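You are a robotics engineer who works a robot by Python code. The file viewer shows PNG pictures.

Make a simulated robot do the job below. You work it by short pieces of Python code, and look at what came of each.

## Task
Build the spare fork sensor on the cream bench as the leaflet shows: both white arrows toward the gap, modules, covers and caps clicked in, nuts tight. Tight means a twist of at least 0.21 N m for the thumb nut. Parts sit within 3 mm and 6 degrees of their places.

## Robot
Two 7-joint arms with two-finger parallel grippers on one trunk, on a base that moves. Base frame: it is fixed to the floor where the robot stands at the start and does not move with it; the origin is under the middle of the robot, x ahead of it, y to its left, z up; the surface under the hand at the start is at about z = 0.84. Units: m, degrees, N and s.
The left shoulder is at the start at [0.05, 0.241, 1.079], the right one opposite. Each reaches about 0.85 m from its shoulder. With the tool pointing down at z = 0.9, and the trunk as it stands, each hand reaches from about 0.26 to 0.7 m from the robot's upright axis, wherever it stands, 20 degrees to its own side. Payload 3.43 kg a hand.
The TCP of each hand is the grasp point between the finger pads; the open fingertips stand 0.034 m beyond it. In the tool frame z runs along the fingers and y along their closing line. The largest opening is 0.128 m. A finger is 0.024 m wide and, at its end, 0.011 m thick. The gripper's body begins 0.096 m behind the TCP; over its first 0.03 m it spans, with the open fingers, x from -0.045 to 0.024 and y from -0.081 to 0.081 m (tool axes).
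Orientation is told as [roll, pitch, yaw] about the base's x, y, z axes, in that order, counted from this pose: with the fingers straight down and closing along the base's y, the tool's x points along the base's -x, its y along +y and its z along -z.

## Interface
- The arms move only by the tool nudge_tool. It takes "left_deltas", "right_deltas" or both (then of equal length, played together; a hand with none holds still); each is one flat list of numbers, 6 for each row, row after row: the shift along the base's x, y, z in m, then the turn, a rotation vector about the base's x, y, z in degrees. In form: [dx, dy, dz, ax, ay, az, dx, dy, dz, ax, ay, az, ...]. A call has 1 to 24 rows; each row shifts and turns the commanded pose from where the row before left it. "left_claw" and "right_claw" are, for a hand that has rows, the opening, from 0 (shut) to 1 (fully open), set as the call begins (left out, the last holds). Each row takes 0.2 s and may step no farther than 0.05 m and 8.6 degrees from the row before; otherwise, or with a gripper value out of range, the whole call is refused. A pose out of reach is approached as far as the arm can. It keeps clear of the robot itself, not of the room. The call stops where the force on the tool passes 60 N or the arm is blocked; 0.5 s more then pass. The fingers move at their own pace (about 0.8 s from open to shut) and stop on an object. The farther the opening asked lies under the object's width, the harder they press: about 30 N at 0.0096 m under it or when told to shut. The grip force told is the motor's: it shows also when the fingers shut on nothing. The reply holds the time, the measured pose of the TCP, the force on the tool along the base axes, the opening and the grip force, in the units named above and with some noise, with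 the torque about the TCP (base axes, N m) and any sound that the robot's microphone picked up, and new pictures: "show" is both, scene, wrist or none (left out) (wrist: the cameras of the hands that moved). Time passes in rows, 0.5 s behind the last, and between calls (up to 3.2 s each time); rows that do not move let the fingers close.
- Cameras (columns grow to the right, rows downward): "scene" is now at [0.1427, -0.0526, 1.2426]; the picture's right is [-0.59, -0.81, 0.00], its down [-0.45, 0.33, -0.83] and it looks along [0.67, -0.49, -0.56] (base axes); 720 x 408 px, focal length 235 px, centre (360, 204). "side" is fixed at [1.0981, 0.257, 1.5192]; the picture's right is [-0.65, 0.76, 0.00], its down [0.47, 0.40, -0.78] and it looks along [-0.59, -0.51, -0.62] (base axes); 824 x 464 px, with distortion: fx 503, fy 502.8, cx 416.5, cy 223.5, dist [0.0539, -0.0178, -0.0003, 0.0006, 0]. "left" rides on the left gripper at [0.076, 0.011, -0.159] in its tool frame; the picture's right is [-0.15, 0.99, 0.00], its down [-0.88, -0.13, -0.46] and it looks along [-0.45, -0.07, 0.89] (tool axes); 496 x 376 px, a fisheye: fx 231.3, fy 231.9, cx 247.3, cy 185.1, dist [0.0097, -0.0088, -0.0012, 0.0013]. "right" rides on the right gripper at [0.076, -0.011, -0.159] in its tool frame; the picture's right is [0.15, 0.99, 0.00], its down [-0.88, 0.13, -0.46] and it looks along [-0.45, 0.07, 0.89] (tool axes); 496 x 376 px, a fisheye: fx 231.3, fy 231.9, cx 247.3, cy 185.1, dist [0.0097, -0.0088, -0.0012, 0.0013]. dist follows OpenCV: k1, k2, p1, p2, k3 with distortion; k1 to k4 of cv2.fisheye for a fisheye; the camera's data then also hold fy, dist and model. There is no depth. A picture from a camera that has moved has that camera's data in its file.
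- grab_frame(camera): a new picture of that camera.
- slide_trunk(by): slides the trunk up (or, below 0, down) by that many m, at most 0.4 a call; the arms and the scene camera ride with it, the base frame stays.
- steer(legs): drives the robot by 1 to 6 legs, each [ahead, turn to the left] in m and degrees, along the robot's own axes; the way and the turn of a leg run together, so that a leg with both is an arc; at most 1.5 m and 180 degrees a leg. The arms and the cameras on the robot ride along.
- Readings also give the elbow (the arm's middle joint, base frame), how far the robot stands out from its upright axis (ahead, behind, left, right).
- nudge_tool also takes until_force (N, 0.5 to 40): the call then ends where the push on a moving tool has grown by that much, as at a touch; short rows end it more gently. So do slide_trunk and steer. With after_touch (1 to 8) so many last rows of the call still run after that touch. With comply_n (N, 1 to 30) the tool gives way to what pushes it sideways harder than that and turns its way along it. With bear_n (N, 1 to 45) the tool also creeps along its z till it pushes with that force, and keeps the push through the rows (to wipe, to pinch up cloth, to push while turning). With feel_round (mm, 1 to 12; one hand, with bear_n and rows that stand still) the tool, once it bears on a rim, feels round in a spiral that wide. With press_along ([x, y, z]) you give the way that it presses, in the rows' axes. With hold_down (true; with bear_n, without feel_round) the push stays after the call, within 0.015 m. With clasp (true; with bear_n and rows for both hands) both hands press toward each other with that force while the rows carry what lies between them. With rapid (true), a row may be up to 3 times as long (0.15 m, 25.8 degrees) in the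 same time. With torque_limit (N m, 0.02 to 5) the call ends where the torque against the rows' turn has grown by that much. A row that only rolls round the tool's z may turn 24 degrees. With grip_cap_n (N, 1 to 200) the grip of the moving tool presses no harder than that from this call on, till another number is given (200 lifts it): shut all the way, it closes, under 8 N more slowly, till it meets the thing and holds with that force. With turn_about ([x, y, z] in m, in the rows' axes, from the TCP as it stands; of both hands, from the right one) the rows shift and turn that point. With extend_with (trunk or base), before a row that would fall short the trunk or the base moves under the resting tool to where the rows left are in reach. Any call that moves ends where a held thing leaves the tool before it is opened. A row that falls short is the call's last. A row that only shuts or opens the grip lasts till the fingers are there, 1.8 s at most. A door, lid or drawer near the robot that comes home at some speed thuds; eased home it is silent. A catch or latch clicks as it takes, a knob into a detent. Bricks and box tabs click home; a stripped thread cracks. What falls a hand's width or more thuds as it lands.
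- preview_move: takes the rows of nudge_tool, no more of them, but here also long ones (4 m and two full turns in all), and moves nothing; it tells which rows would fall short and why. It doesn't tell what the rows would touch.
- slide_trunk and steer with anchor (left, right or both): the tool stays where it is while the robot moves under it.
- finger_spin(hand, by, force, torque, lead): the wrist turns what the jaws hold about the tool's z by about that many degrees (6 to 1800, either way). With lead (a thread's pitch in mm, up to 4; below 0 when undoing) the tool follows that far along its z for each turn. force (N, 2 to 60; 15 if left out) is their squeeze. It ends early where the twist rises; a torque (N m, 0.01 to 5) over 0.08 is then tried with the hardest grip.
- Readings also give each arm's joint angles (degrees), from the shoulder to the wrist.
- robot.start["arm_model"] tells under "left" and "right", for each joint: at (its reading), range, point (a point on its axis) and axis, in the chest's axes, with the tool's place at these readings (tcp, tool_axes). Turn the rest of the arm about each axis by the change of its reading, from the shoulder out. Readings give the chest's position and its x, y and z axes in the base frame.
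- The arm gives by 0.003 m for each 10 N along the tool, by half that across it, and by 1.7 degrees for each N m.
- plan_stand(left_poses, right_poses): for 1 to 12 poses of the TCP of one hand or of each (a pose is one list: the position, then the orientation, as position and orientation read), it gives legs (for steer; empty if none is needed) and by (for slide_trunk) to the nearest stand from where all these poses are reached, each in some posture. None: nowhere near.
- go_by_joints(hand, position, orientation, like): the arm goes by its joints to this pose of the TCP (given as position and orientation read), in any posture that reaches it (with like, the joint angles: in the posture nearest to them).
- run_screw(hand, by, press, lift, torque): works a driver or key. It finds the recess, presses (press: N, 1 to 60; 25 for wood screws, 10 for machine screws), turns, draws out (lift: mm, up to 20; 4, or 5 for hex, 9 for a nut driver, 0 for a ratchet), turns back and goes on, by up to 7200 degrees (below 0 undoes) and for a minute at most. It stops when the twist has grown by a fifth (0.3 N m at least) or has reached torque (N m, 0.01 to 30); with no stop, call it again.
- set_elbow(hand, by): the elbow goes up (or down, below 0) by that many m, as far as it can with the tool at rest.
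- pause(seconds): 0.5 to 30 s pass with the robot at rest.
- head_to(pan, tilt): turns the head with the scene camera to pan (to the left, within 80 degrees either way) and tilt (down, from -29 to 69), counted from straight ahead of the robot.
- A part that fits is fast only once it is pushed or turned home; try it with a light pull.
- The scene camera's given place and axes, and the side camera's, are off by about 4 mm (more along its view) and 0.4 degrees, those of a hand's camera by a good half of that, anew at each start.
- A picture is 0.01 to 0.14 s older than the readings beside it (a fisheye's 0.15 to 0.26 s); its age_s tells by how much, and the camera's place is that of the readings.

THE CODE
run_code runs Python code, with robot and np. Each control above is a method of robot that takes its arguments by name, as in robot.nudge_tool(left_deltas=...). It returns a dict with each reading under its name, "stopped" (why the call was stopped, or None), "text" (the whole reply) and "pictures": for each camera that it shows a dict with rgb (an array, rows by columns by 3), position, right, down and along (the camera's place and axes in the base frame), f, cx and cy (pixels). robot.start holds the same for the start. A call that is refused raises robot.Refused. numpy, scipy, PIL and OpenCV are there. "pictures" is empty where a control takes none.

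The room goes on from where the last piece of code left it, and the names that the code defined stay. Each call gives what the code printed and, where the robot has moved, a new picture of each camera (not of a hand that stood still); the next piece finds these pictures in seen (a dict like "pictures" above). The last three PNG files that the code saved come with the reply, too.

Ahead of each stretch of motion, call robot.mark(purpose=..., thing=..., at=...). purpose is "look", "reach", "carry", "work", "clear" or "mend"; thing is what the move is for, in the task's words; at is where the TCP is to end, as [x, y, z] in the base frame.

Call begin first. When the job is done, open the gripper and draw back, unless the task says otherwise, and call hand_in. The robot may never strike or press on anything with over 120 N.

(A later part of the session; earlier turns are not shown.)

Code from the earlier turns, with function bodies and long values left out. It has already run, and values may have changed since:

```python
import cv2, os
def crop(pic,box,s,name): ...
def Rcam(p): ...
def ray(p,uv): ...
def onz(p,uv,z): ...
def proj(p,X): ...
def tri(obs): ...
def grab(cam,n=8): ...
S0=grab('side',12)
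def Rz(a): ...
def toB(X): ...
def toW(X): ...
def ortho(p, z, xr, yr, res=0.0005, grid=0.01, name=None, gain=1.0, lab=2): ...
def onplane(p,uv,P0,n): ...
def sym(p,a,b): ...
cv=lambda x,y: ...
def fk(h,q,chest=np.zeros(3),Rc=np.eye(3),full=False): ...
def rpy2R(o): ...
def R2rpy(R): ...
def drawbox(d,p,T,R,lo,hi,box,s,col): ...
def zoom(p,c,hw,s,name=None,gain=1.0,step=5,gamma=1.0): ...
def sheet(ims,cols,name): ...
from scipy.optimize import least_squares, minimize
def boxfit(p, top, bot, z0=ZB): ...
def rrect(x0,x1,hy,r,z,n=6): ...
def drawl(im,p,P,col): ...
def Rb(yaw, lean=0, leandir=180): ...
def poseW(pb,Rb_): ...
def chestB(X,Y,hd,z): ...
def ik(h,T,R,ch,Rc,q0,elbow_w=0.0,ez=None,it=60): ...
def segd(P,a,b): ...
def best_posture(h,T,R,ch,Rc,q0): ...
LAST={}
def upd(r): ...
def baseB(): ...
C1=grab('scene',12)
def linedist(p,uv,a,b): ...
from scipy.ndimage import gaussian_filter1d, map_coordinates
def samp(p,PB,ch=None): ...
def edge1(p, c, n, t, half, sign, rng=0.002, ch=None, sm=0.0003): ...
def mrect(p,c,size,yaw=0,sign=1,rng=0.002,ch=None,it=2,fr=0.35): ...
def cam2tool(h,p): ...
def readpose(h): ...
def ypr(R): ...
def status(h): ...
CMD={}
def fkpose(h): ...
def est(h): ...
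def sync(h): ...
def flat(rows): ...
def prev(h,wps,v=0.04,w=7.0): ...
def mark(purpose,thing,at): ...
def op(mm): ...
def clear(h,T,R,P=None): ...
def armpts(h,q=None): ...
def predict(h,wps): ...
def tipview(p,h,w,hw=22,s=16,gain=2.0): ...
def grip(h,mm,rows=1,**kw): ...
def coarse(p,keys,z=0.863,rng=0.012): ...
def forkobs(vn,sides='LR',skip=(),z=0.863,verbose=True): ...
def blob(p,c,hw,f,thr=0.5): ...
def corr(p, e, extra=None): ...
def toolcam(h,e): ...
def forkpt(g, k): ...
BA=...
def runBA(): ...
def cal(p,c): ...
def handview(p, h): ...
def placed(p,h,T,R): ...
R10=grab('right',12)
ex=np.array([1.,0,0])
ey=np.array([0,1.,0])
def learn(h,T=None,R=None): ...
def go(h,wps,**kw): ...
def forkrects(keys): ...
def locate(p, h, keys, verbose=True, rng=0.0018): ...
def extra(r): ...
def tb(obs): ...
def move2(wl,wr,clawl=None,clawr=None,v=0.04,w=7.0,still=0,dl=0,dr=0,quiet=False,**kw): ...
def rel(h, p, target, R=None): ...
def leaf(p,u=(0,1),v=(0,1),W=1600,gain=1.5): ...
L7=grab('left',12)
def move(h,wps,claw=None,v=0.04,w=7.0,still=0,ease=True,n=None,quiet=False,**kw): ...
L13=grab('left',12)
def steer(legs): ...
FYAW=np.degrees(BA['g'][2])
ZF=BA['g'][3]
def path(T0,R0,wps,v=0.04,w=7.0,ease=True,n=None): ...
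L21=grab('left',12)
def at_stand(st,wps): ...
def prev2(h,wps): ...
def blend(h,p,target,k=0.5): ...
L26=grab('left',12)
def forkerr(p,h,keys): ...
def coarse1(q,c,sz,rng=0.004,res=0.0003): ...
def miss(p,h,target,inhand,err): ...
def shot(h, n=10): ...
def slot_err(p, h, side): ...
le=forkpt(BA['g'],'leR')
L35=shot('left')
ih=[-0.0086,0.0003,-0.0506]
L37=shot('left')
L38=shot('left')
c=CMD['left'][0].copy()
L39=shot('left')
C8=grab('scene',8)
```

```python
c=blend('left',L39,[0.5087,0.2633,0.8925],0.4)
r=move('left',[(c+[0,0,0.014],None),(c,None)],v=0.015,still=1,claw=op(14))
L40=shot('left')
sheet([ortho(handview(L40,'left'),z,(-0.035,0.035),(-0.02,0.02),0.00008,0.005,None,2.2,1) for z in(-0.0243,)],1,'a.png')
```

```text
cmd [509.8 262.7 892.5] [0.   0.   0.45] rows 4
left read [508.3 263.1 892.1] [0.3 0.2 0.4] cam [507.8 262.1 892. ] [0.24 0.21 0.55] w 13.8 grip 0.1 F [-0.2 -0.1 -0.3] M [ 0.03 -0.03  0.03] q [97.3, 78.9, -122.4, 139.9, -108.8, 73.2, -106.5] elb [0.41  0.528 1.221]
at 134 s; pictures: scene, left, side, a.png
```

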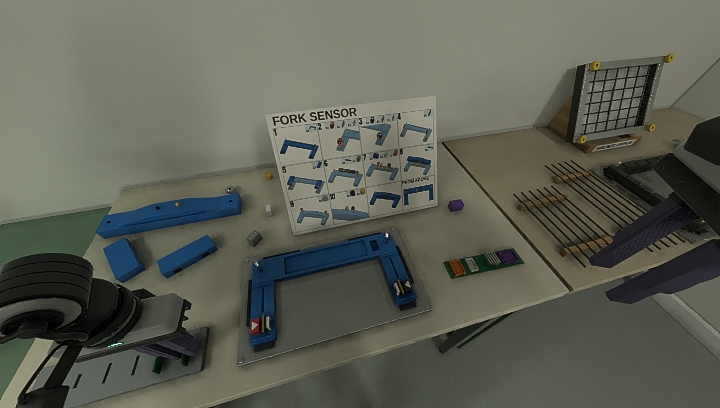

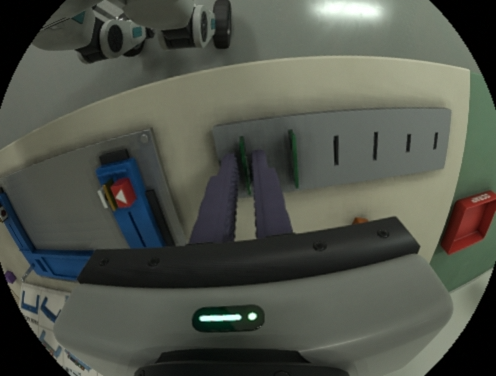

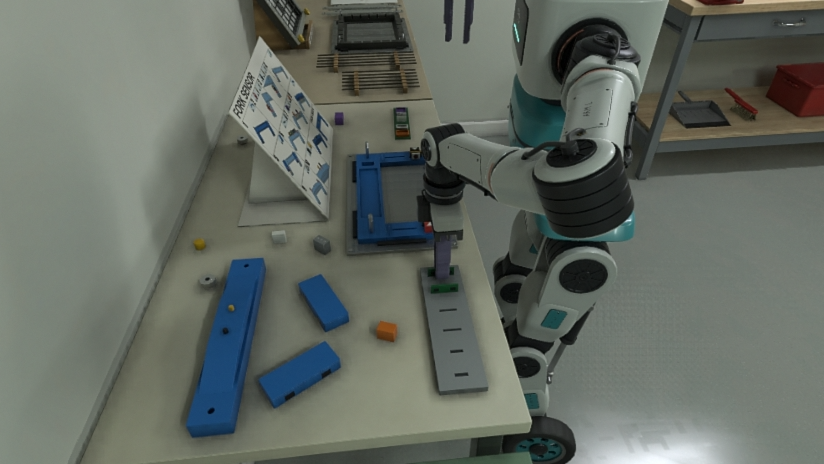

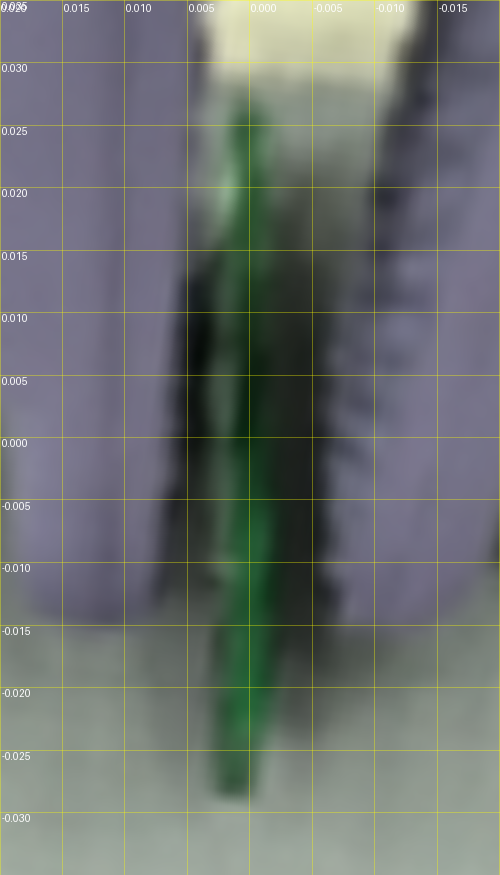

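```python
r=grip('left',0); c=CMD['left'][0].copy()
gl=forkpt(BA['g'],'grL'); mark('carry','green board',gl+[0,0,0.041])
r=move('left',[(c+[0,0,0.015],None)],v=0.008,ease=False,quiet=True); print(r['stopped'],toB(LAST['left_wrist_force']))
r=move('left',[(c+[0.003,-0.002,0.04],None),([0.54,0.2,0.955],None),(gl+[-0.001,0.008,0.088],None),(gl+[-0.001,0,0.072],None)],v=0.04,still=3)
L41=shot('left')
sheet([ortho(handview(L41,'left'),z,(-0.045,0.035),(-0.02,0.02),0.00008,0.005,None,2.4,1) for z in(-0.024,-0.05)]+[ortho(cal(L41,'left'),ZF,(0.52,0.60),(0.11,0.15),0.00008,0.005,None,2.4,1)],3,'a.png')
```

```text
left read [508.4 263.1 892.1] [0.3 0.2 0.4] cam [507.9 262.1 891.9] [0.24 0.21 0.54] w 1.8 grip 29.6 F [ 0.9 -0.1 -0.4] M [-0.03  0.01 -0.02] q [97.3, 78.9, -122.4, 139.9, -108.8, 73.2, -106.5] elb [0.41  0.528 1.221]
None [-0.3379  0.6448  0.5   ]
cmd [566.1 130.1 932.3] [0.   0.   0.45] rows 9
left read [564.1 129.  932.6] [0.2 0.2 0.4] cam [565.4 129.5 932.4] [0.09 0.1  0.46] w 1.8 grip 30.5 F [-0.8  0.1  0.8] M [ 0.    0.01 -0.04] q [99.0, 46.4, -112.0, 126.0, -93.9, 74.0, -90.9] elb [0.541 0.416 1.254]
at 138 s; pictures: scene, left, side, a.png
```

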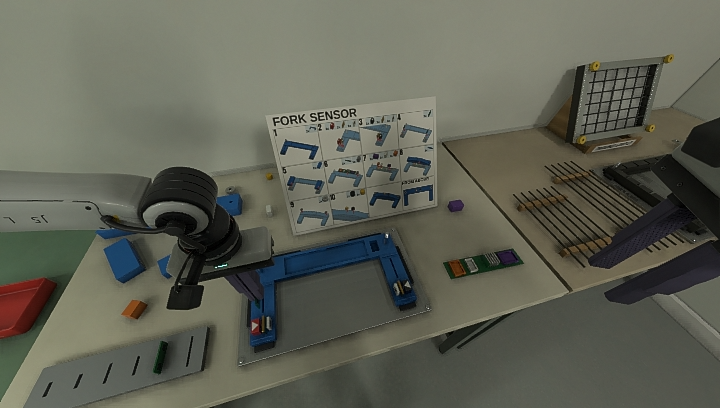

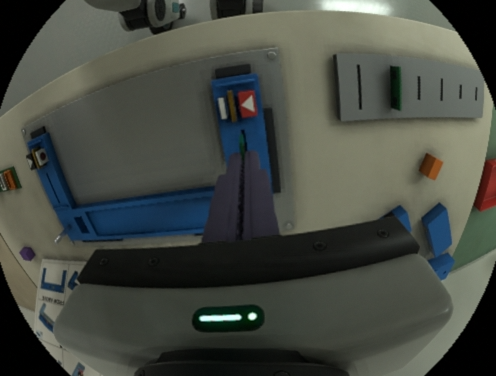

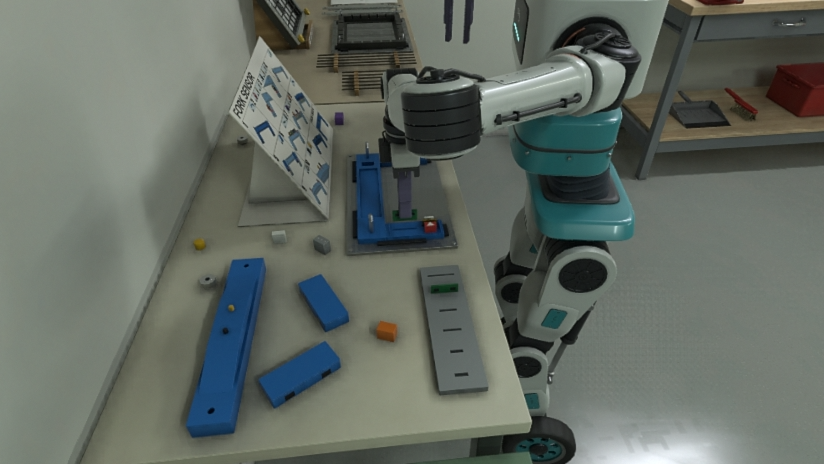

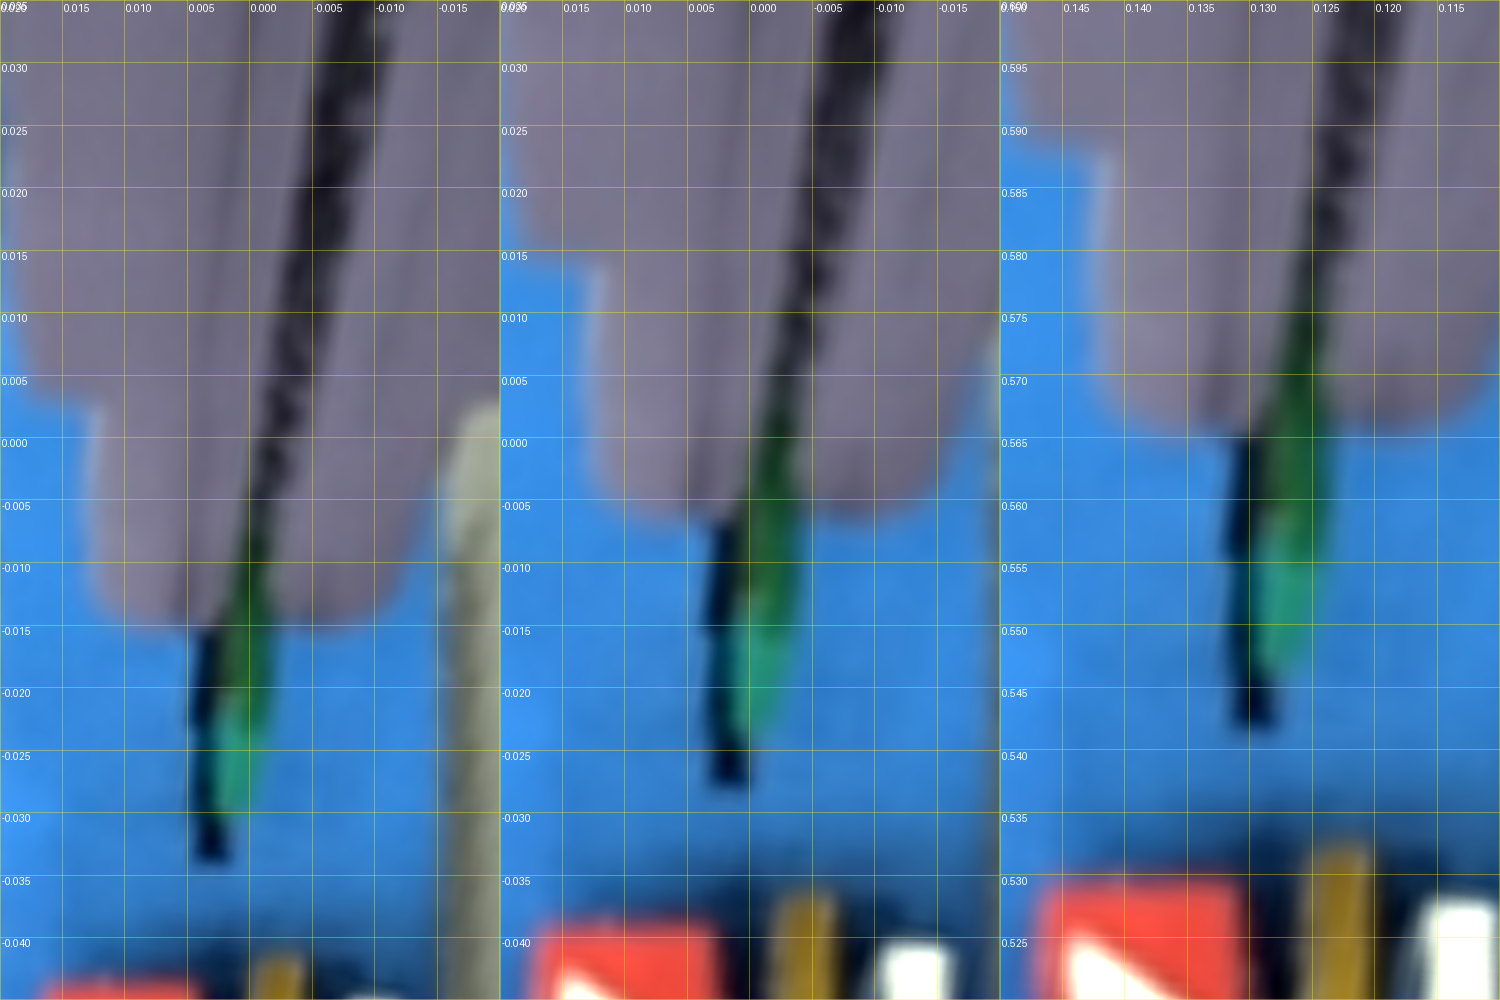

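```python
def tri_seen(p,h,side):
    q=cal(p,h); c=forkpt(BA['g'],'pk'+side)+[0,0.0015 if side=='L' else -0.0015,0.0155]
    res=0.0002; xs=np.arange(-.011,.011,res);ys=np.arange(-.008,.008,res);XX,YY=np.meshgrid(xs,ys,indexing='ij')
    G=samp(q,c+np.stack([XX,YY,0*XX],-1),[0,.5,.5]); t=(np.percentile(G,15)+np.percentile(G,97))/2
    n,lab=cv2.connectedComponents((G>t).astype(np.uint8)); m=lab==lab[len(xs)//2,len(ys)//2]
    return c+[XX[m].mean(),YY[m].mean(),0]
tL=tri_seen(L41,'left','L'); offL=np.array([0.5669,0.1297,ZF])-tL; print(tL)
c=np.array([0.5664,0.1302,0.9128])
r=move('left',[(c+[0,0,0.008],None),(c,None)],v=0.012,still=3)
L42=shot('left'); ihg=[0.0013,-0.0001,-0.05]
d=miss(L42,'left',tri_seen(L42,'left','L')+offL,ihg,0)
ortho(cal(L42,'left'),ZF,(0.50,0.58),(0.11,0.15),0.00008,0.005,'a.png',2.4,1)
```

```text
[0.5146 0.1401 0.8758]
cmd [566.4 130.2 912.8] [0.   0.   0.45] rows 6
left read [564.5 130.8 912.7] [0.3 0.2 0.3] cam [563.9 131.  912. ] [0.16 0.1  0.34] w 1.8 grip 29.8 F [ 0.3 -0.4 -0.3] M [-0.04  0.01 -0.02] q [96.5, 46.0, -113.4, 125.2, -97.0, 72.3, -90.5] elb [0.544 0.416 1.243]
to go [ 0.87 -0.43 -2.08]
at 139 s; pictures: scene, left, side, a.png
```

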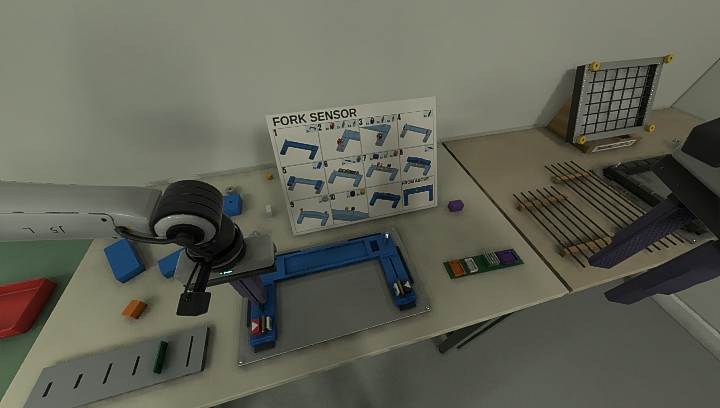

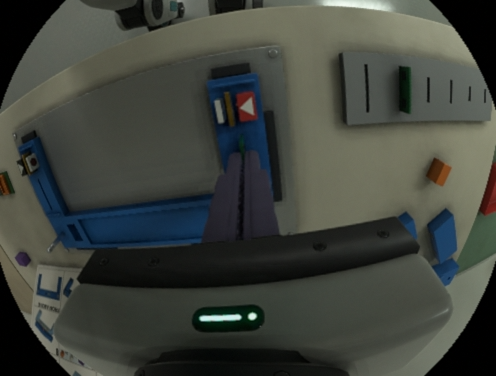

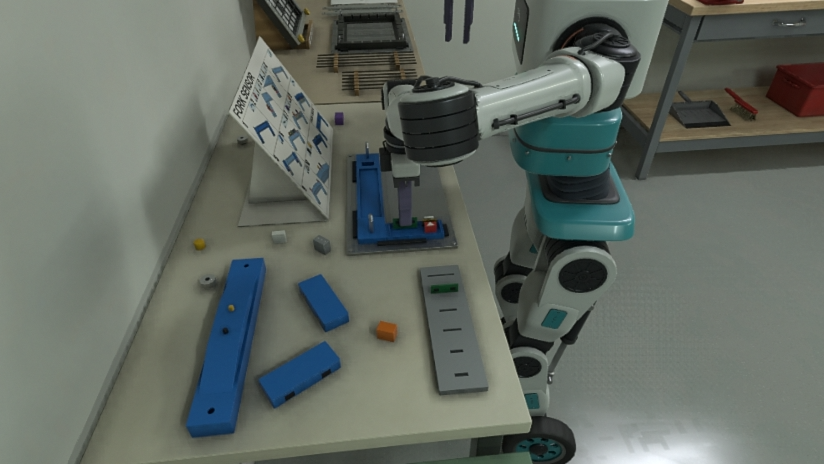

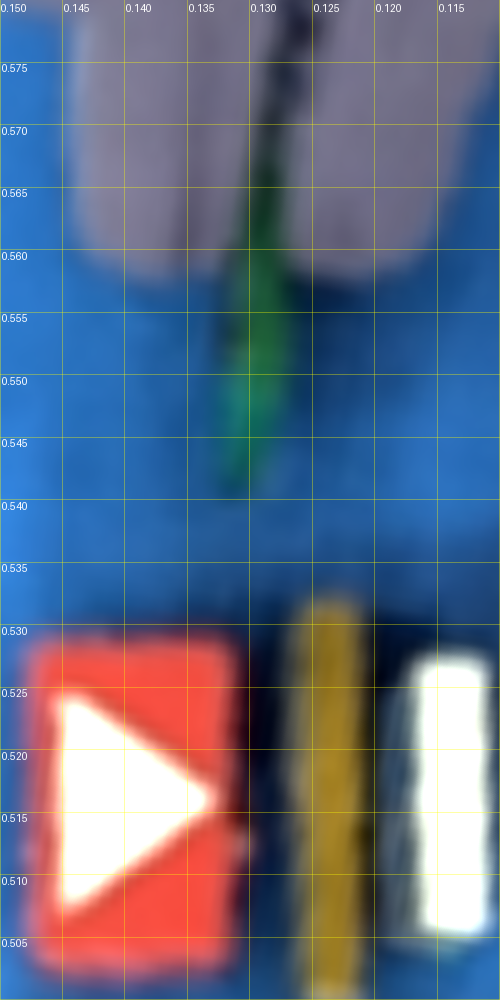

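```python
mark('work','green board',gl+[0,0,0.04])
c=CMD['left'][0]+[0.0008,-0.0003,-0.0005]
r=move('left',[(c,None)],quiet=True)
r=move('left',[(c+[0,0,-0.017],None)],v=0.002,ease=False,until_force=4)
L43=shot('left'); d=miss(L43,'left',tri_seen(L43,'left','L')+offL,ihg,0)
```

```text
["stopped in row 8 (left hand): the force on the tool changed by as much as was asked; the commanded pose now lies on the row's line, as far along as the tool got"]
cmd [567.2 129.9 901. ] [0.   0.   0.45] rows 9
left read [565.2 129.9 900.9] [0.2 0.2 0.4] cam [565.5 131.8 901.1] [0.19 0.2  0.42] w 1.8 grip 29.7 F [ 0.5 -0.2  0.9] M [-0.06  0.   -0.01] q [94.8, 45.6, -114.1, 124.3, -98.9, 71.3, -90.4] elb [0.544 0.413 1.237]
to go [ 0.03 -0.75  9.28]
at 142 s; pictures: scene, left, side
```

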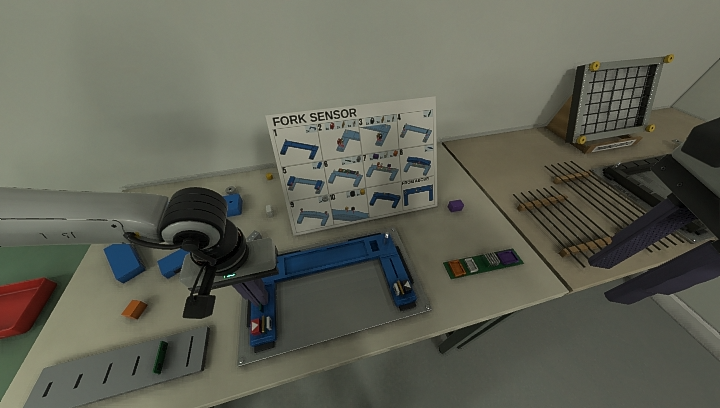

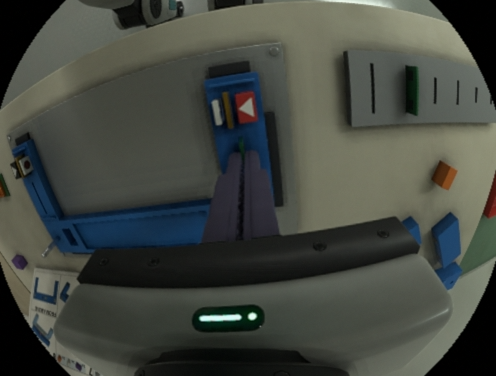

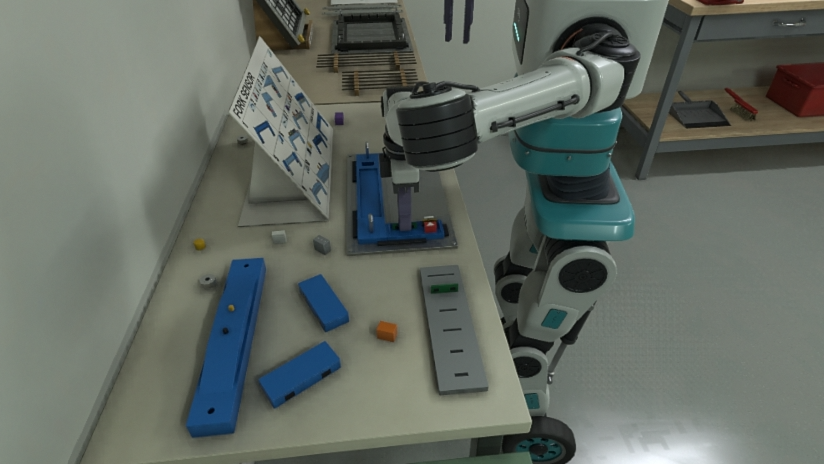

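```python
mark('clear','green board',gl+[0,0,0.09])
c=CMD['left'][0].copy()
r=move('left',[(c+[0,0,-0.0003],None)],claw=op(18),still=2,quiet=True)
mark('reach','green board',[0.509,0.307,0.8925])
r=move('left',[(c+[0,0,0.03],None),(c+[-0.012,0.04,0.05],None),([0.513,0.29,0.94],None),([0.5098,0.3068,0.915],None)],v=0.045,still=2)
L44=shot('left'); ortho(cal(L44,'left'),0.8682,(0.47,0.55),(0.28,0.33),0.00008,0.005,'a.png',1.8,2)
```

```text
cmd [509.8 306.8 915. ] [0.   0.   0.45] rows 9
left read [508.  308.6 913.9] [0.2 0.2 0.4] cam [507.4 308.7 914.5] [0.13 0.17 0.38] w 17.8 grip 0.1 F [-0.5 -0.2 -0.1] M [0.   0.01 0.01] q [97.6, 91.8, -116.7, 139.9, -104.8, 78.3, -120.2] elb [0.342 0.552 1.219]
at 145 s; pictures: scene, left, side, a.png
```

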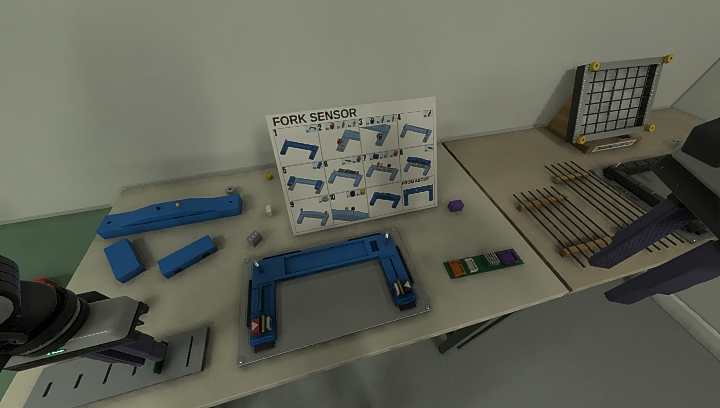

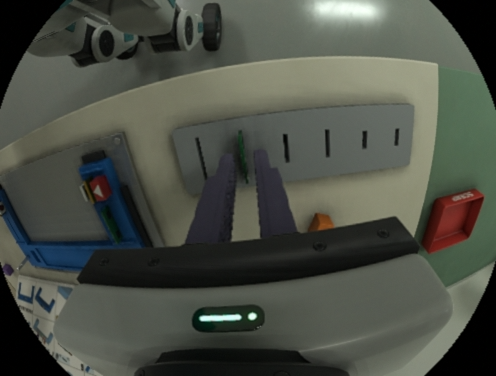

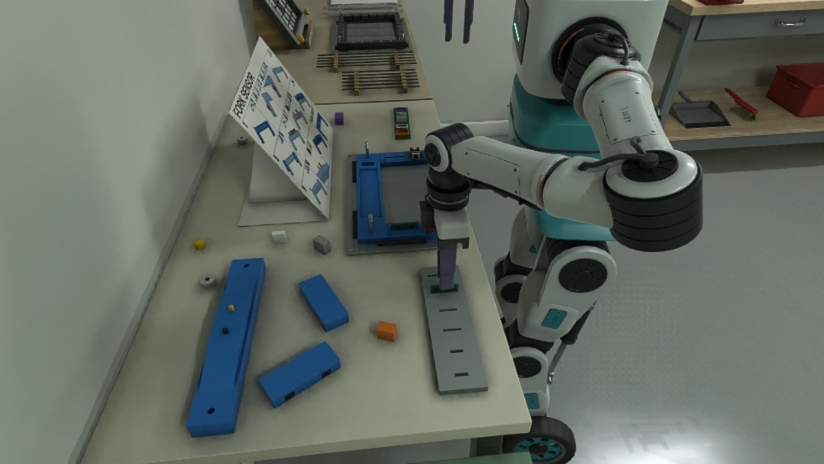

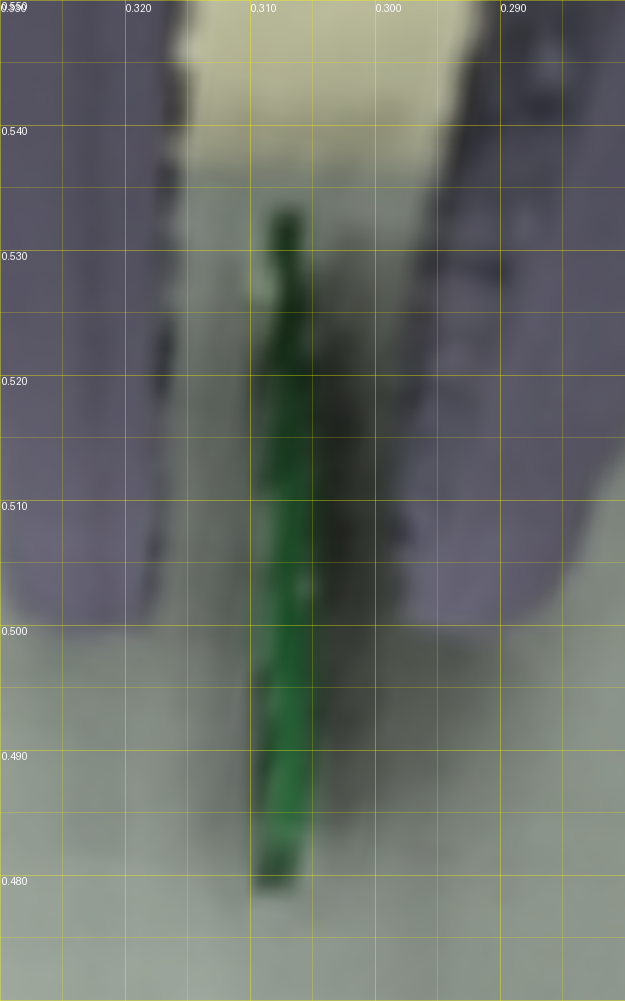

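```python
c=blend('left',L44,[0.5085,0.3066,0.8925],0.5)
r=move('left',[(c+[0,0,0.011],None),(c,None)],v=0.015,still=1,claw=op(14))
L45=shot('left'); H=handview(L45,'left')
s=np.arange(-0.005,0.005,0.0001); G=samp(H,np.array([-0.02,0,-0.0243])+s[:,None,None]*ey+np.linspace(-.002,.002,5)[None,:,None]*ex,[-1,2,-1]).mean(1); yb=s[gaussian_filter1d(G,6).argmax()]; print('board y',yb)
if abs(yb)<0.0015:
    r=grip('left',0); c=CMD['left'][0].copy()
    gr=forkpt(BA['g'],'grR'); mark('carry','green board',gr+[0,0,0.041])
    r=move('left',[(c+[0,0,0.015],None)],v=0.008,ease=False,quiet=True); print(r['stopped'],toB(LAST['left_wrist_force']))
    r=move('left',[(c+[0.002,-0.002,0.04],None),([0.535,0.2,0.965],None),([0.56,-0.05,0.968],None),(gr+[0,0.012,0.088],None),(gr+[0,0,0.072],None)],v=0.048,still=3)
    L46=shot('left')
    sheet([ortho(handview(L46,'left'),z,(-0.045,0.035),(-0.02,0.02),0.00008,0.005,None,2.4,1) for z in(-0.024,-0.05)]+[ortho(cal(L46,'left'),ZF,(0.50,0.58),(-0.18,-0.14),0.00008,0.005,None,2.4,1)],3,'a.png')
```

```text
cmd [509.6 305.7 892.9] [0.   0.   0.45] rows 3
left read [507.2 306.3 892.3] [0.3 0.3 0.3] cam [507.4 305.9 893.3] [0.28 0.16 0.32] w 13.9 grip 0.0 F [ 0.1 -0.2  0.4] M [-0.01  0.01 -0.01] q [94.4, 89.7, -118.8, 138.6, -108.7, 74.4, -118.4] elb [0.354 0.546 1.217]
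board y 0.0007000000000000148
left read [507.3 306.6 892.3] [0.3 0.3 0.3] cam [507.4 306.3 893.3] [0.29 0.15 0.34] w 1.9 grip 29.9 F [0.2 0.6 0. ] M [ 0.04 -0.03  0.01] q [94.4, 89.7, -118.8, 138.6, -108.7, 74.4, -118.4] elb [0.355 0.549 1.219]
None [ 0.4449  0.8379 -1.    ]
cmd [ 569.3 -161.8  932.3] [0.   0.   0.45] rows 17
left read [ 567.7 -161.7  930.6] [0.2 0.1 0.3] cam [ 568.1 -160.4  931.7] [ 0.17 -0.03  0.41] w 1.9 grip 30.3 F [ 0.6  0.1 -0.5] M [ 0.01 -0.01  0.  ] q [92.0, -8.2, -103.4, 77.3, -84.9, 77.2, -85.2] elb [0.572 0.131 1.229]
at 151 s; pictures: scene, left, side, a.png
```

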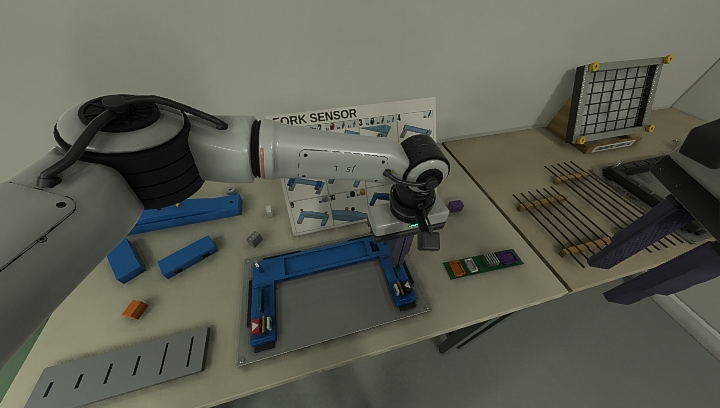

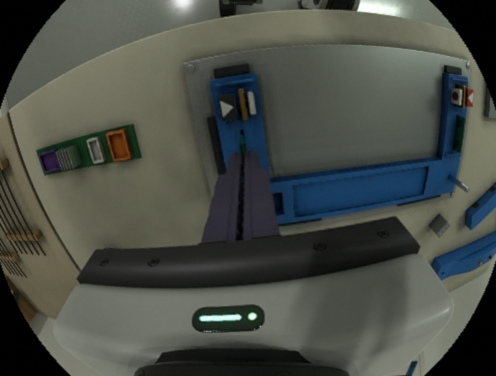

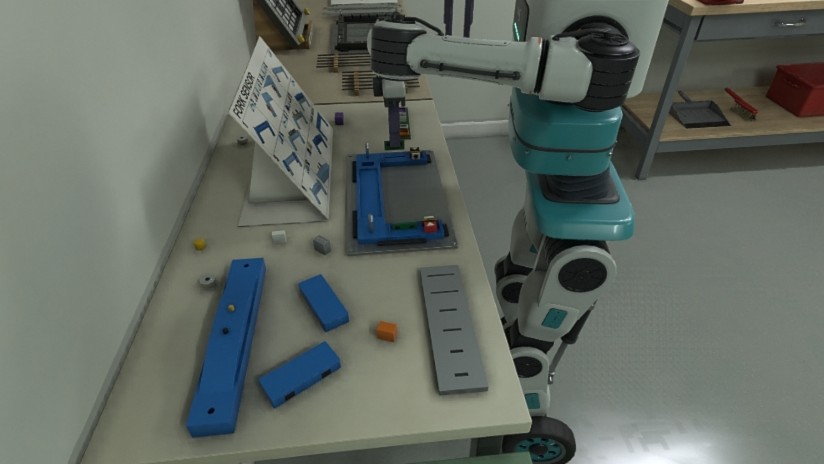

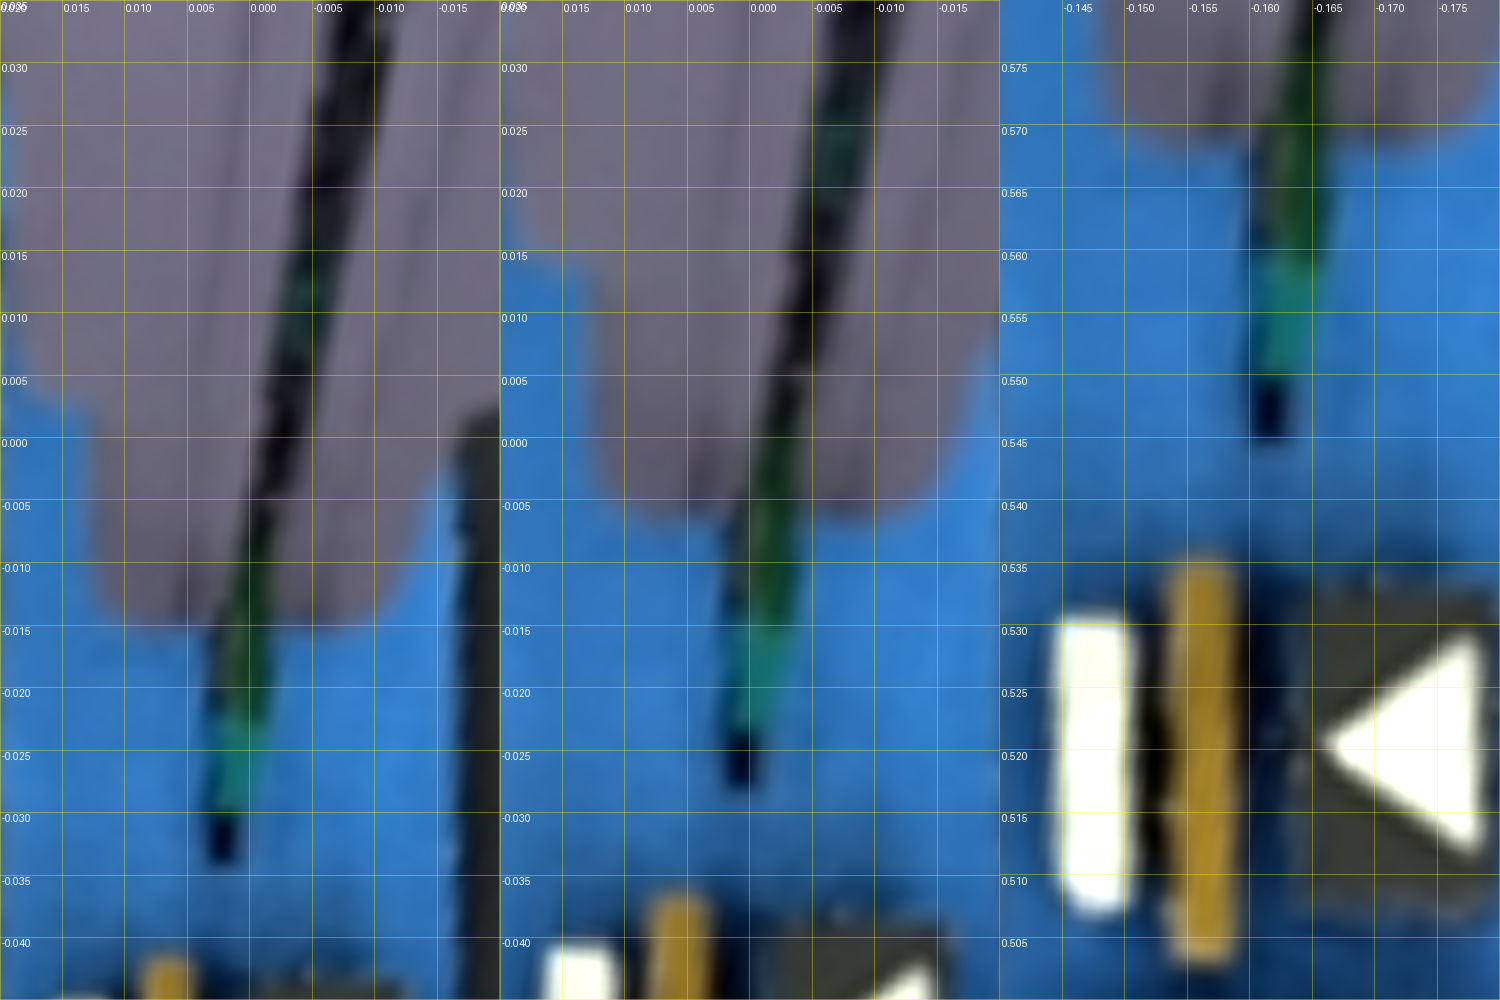

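```python
offR=np.array([0.5699,-0.1614,ZF])-tri_seen(L46,'left','R'); ihg=[0.0017,-0.0001,-0.0505]
c=np.array([0.5697,-0.1619,0.9137])
r=move('left',[(c+[0,0,0.008],None),(c,None)],v=0.012,still=3)
L47=shot('left'); d=miss(L47,'left',tri_seen(L47,'left','R')+offR,ihg,0)
if np.abs(d[:2]).max()<0.0015:
    mark('work','green board',gr+[0,0,0.04])
    c=CMD['left'][0]+[d[0]*.8,d[1]*.8,-0.0005]
    r=move('left',[(c,None)],quiet=True)
    r=move('left',[(c+[0,0,-0.017],None)],v=0.002,ease=False,until_force=4)
    L48=shot('left'); d=miss(L48,'left',tri_seen(L48,'left','R')+offR,ihg,0)
```

```text
cmd [ 569.7 -161.9  913.7] [0.   0.   0.45] rows 6
left read [ 570.  -162.   912.6] [0.2 0.1 0.4] cam [ 569.1 -160.5  912.9] [0.2  0.03 0.51] w 1.9 grip 29.8 F [0.1 0.4 0.3] M [-0.01  0.02  0.  ] q [90.1, -8.6, -104.8, 76.1, -86.2, 75.8, -85.7] elb [0.569 0.129 1.221]
to go [-1.99 -0.71 -1.98]
at 152 s; pictures: scene, left, side
```

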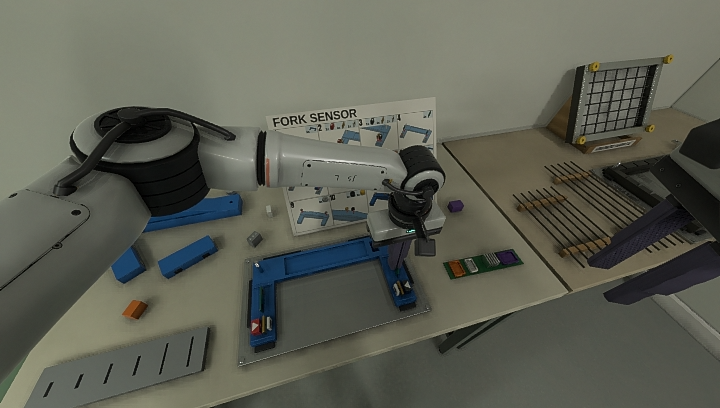

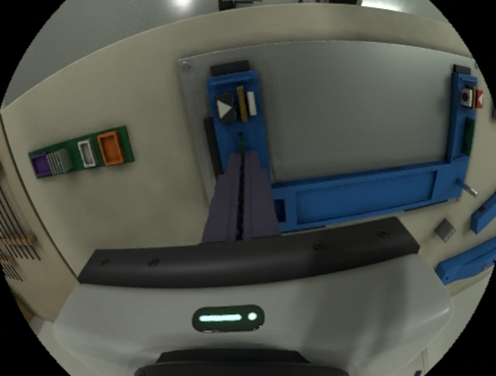

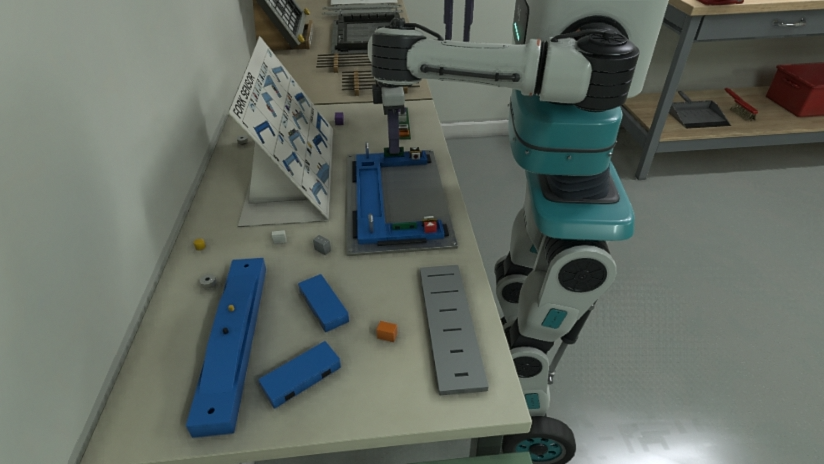

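```python
c=CMD['left'][0]+[-0.0016,-0.0005,-0.0003]
r=move('left',[(c,None)],still=2)
L48=shot('left'); d=miss(L48,'left',tri_seen(L48,'left','R')+offR,ihg,0)
if np.abs(d[:2]).max()<0.0012:
    mark('work','green board',gr+[0,0,0.04])
    r=move('left',[(c+[d[0]*.5,d[1]*.5,0],None),(c+[d[0]*.5,d[1]*.5,-0.017],None)][1:],v=0.002,ease=False,until_force=4)
    L48=shot('left'); d=miss(L48,'left',tri_seen(L48,'left','R')+offR,ihg,0)
```

```text
cmd [ 568.1 -162.4  913.4] [0.   0.   0.45] rows 3
left read [ 568.6 -162.8  912.9] [0.3 0.1 0.4] cam [ 566.4 -163.2  912.2] [0.03 0.12 0.42] w 1.9 grip 30.4 F [ 0.7  0.9 -0.5] M [0.01 0.01 0.  ] q [90.1, -8.8, -104.8, 76.1, -86.2, 75.8, -85.4] elb [0.571 0.129 1.221]
to go [-0.36  0.21 -1.78]
["stopped in row 9 (left hand): the force on the tool changed by as much as was asked; the commanded pose now lies on the row's line, as far along as the tool got"]
cmd [ 568.  -162.3  900.6] [0.   0.   0.45] rows 9
left read [ 566.7 -162.2  900.2] [0.3 0.1 0.4] cam [ 566.9 -161.5  900.9] [0.2  0.02 0.36] w 1.9 grip 29.4 F [-0.6 -0.3  1.4] M [ 0.01  0.02 -0.01] q [88.9, -9.0, -105.8, 75.6, -87.0, 74.8, -85.5] elb [0.567 0.126 1.214]
to go [ 0.34 -0.17 10.21]
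at 155 s; pictures: scene, left, side
```

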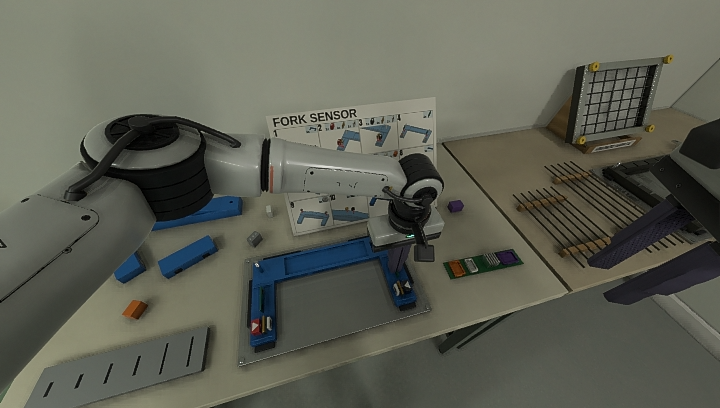

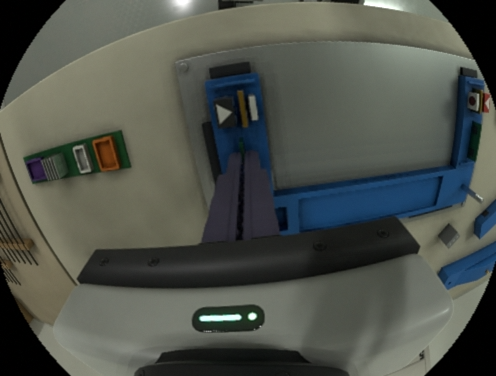

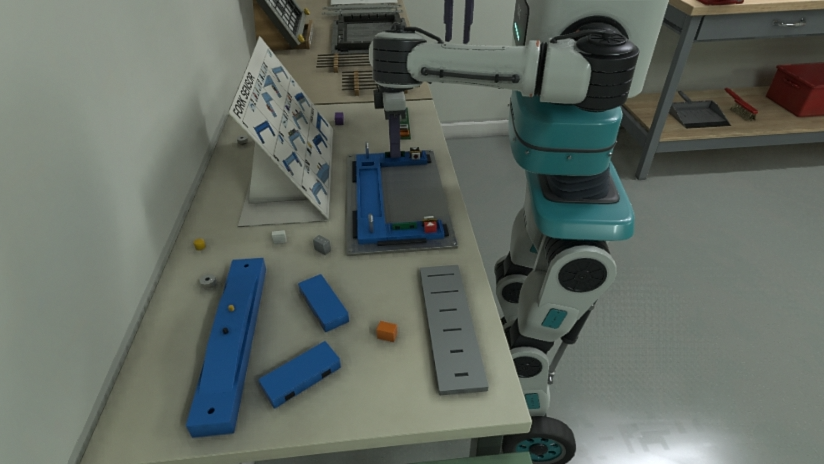

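```python
Cc=cal(C1,'scene');Sc=cal(S0,'side')
ZB=0.839
def boxfit2(obs,x0,z0=None):
    # obs: (picture, sx, sy, top?, uv); x0: X,Y,yaw,L,W,H
    def f(v):
        zb=v[6] if z0 is None else z0
        return np.concatenate([proj(p,toW(np.r_[v[:2],zb+v[5]*t]+Rz(np.radians(v[2]))@[sx*v[3]/2,sy*v[4]/2,0]))-uv for p,sx,sy,t,uv in obs]+[[(v[6]-ZB)*100]])
    s=least_squares(f,list(x0)+[ZB],x_scale=[.001,.001,1,.001,.001,.001,.001]); return s.x,np.round(np.abs(s.fun).max(),2)
cz=lambda x,y:np.array([85+x/7-.5,135+y/7-.5]); sz_=lambda x,y:np.array([150+x/3.5-.5,130+y/3.5-.5])
A=boxfit2([(Cc,-1,1,1,cz(427,573)),(Cc,-1,-1,1,cz(432,680)),(Cc,1,1,1,cz(873,412)),(Cc,-1,-1,0,cz(488,728)),(Cc,1,-1,0,cz(933,553)),
           (Sc,1,1,1,sz_(519,538)),(Sc,1,-1,1,sz_(599,505)),(Sc,-1,1,0,sz_(617,706)),(Sc,-1,-1,0,sz_(697,672))],[0.725,0.315,-65,.115,.045,.022])
B=boxfit2([(Cc,1,1,1,cz(62,423)),(Cc,1,-1,1,cz(247,360)),(Cc,-1,1,1,cz(76,668)),(Cc,-1,1,0,cz(145,716)),(Cc,-1,-1,0,cz(336,632)),
           (Sc,1,-1,1,sz_(381,875)),(Sc,-1,-1,1,sz_(613,739)),(Sc,1,1,0,sz_(437,973)),(Sc,-1,1,0,sz_(668,829))],[0.755,0.46,32,.115,.045,.022])
print(A);print(B)
sheet([ortho(cal(p,h),ZF+0.002,(0.48,0.615),(0.1,0.16),0.00012,0.005,None,2.0,2) for p,h in((R10,'right'),(L7,'left'),(L13,'left'))],3,'a.png')
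sheet([ortho(cal(p,h),ZF+0.002,(0.48,0.615),(-0.19,-0.13),0.00012,0.005,None,2.0,2) for p,h in((L21,'left'),(L26,'left'),(L35,'left'))],3,'b.png')
sheet([zoom(S0,(385,230),(12,12),24,None,1.5),zoom(S0,(438,226),(12,12),24,None,1.5),zoom(C1,(262,263),(16,12),24,None,1.5),zoom(C1,(248,335),(20,12),24,None,1.5)],2,'c.png')
```

```text
(array([  0.7271,   0.3093, -62.6552,   0.1135,   0.0436,   0.0217,   0.839 ]), np.float64(0.67))
(array([ 0.7536,  0.4555, 33.1181,  0.1138,  0.0444,  0.0208,  0.8398]), np.float64(0.52))
at 155 s; pictures: a.png, b.png, c.png
```

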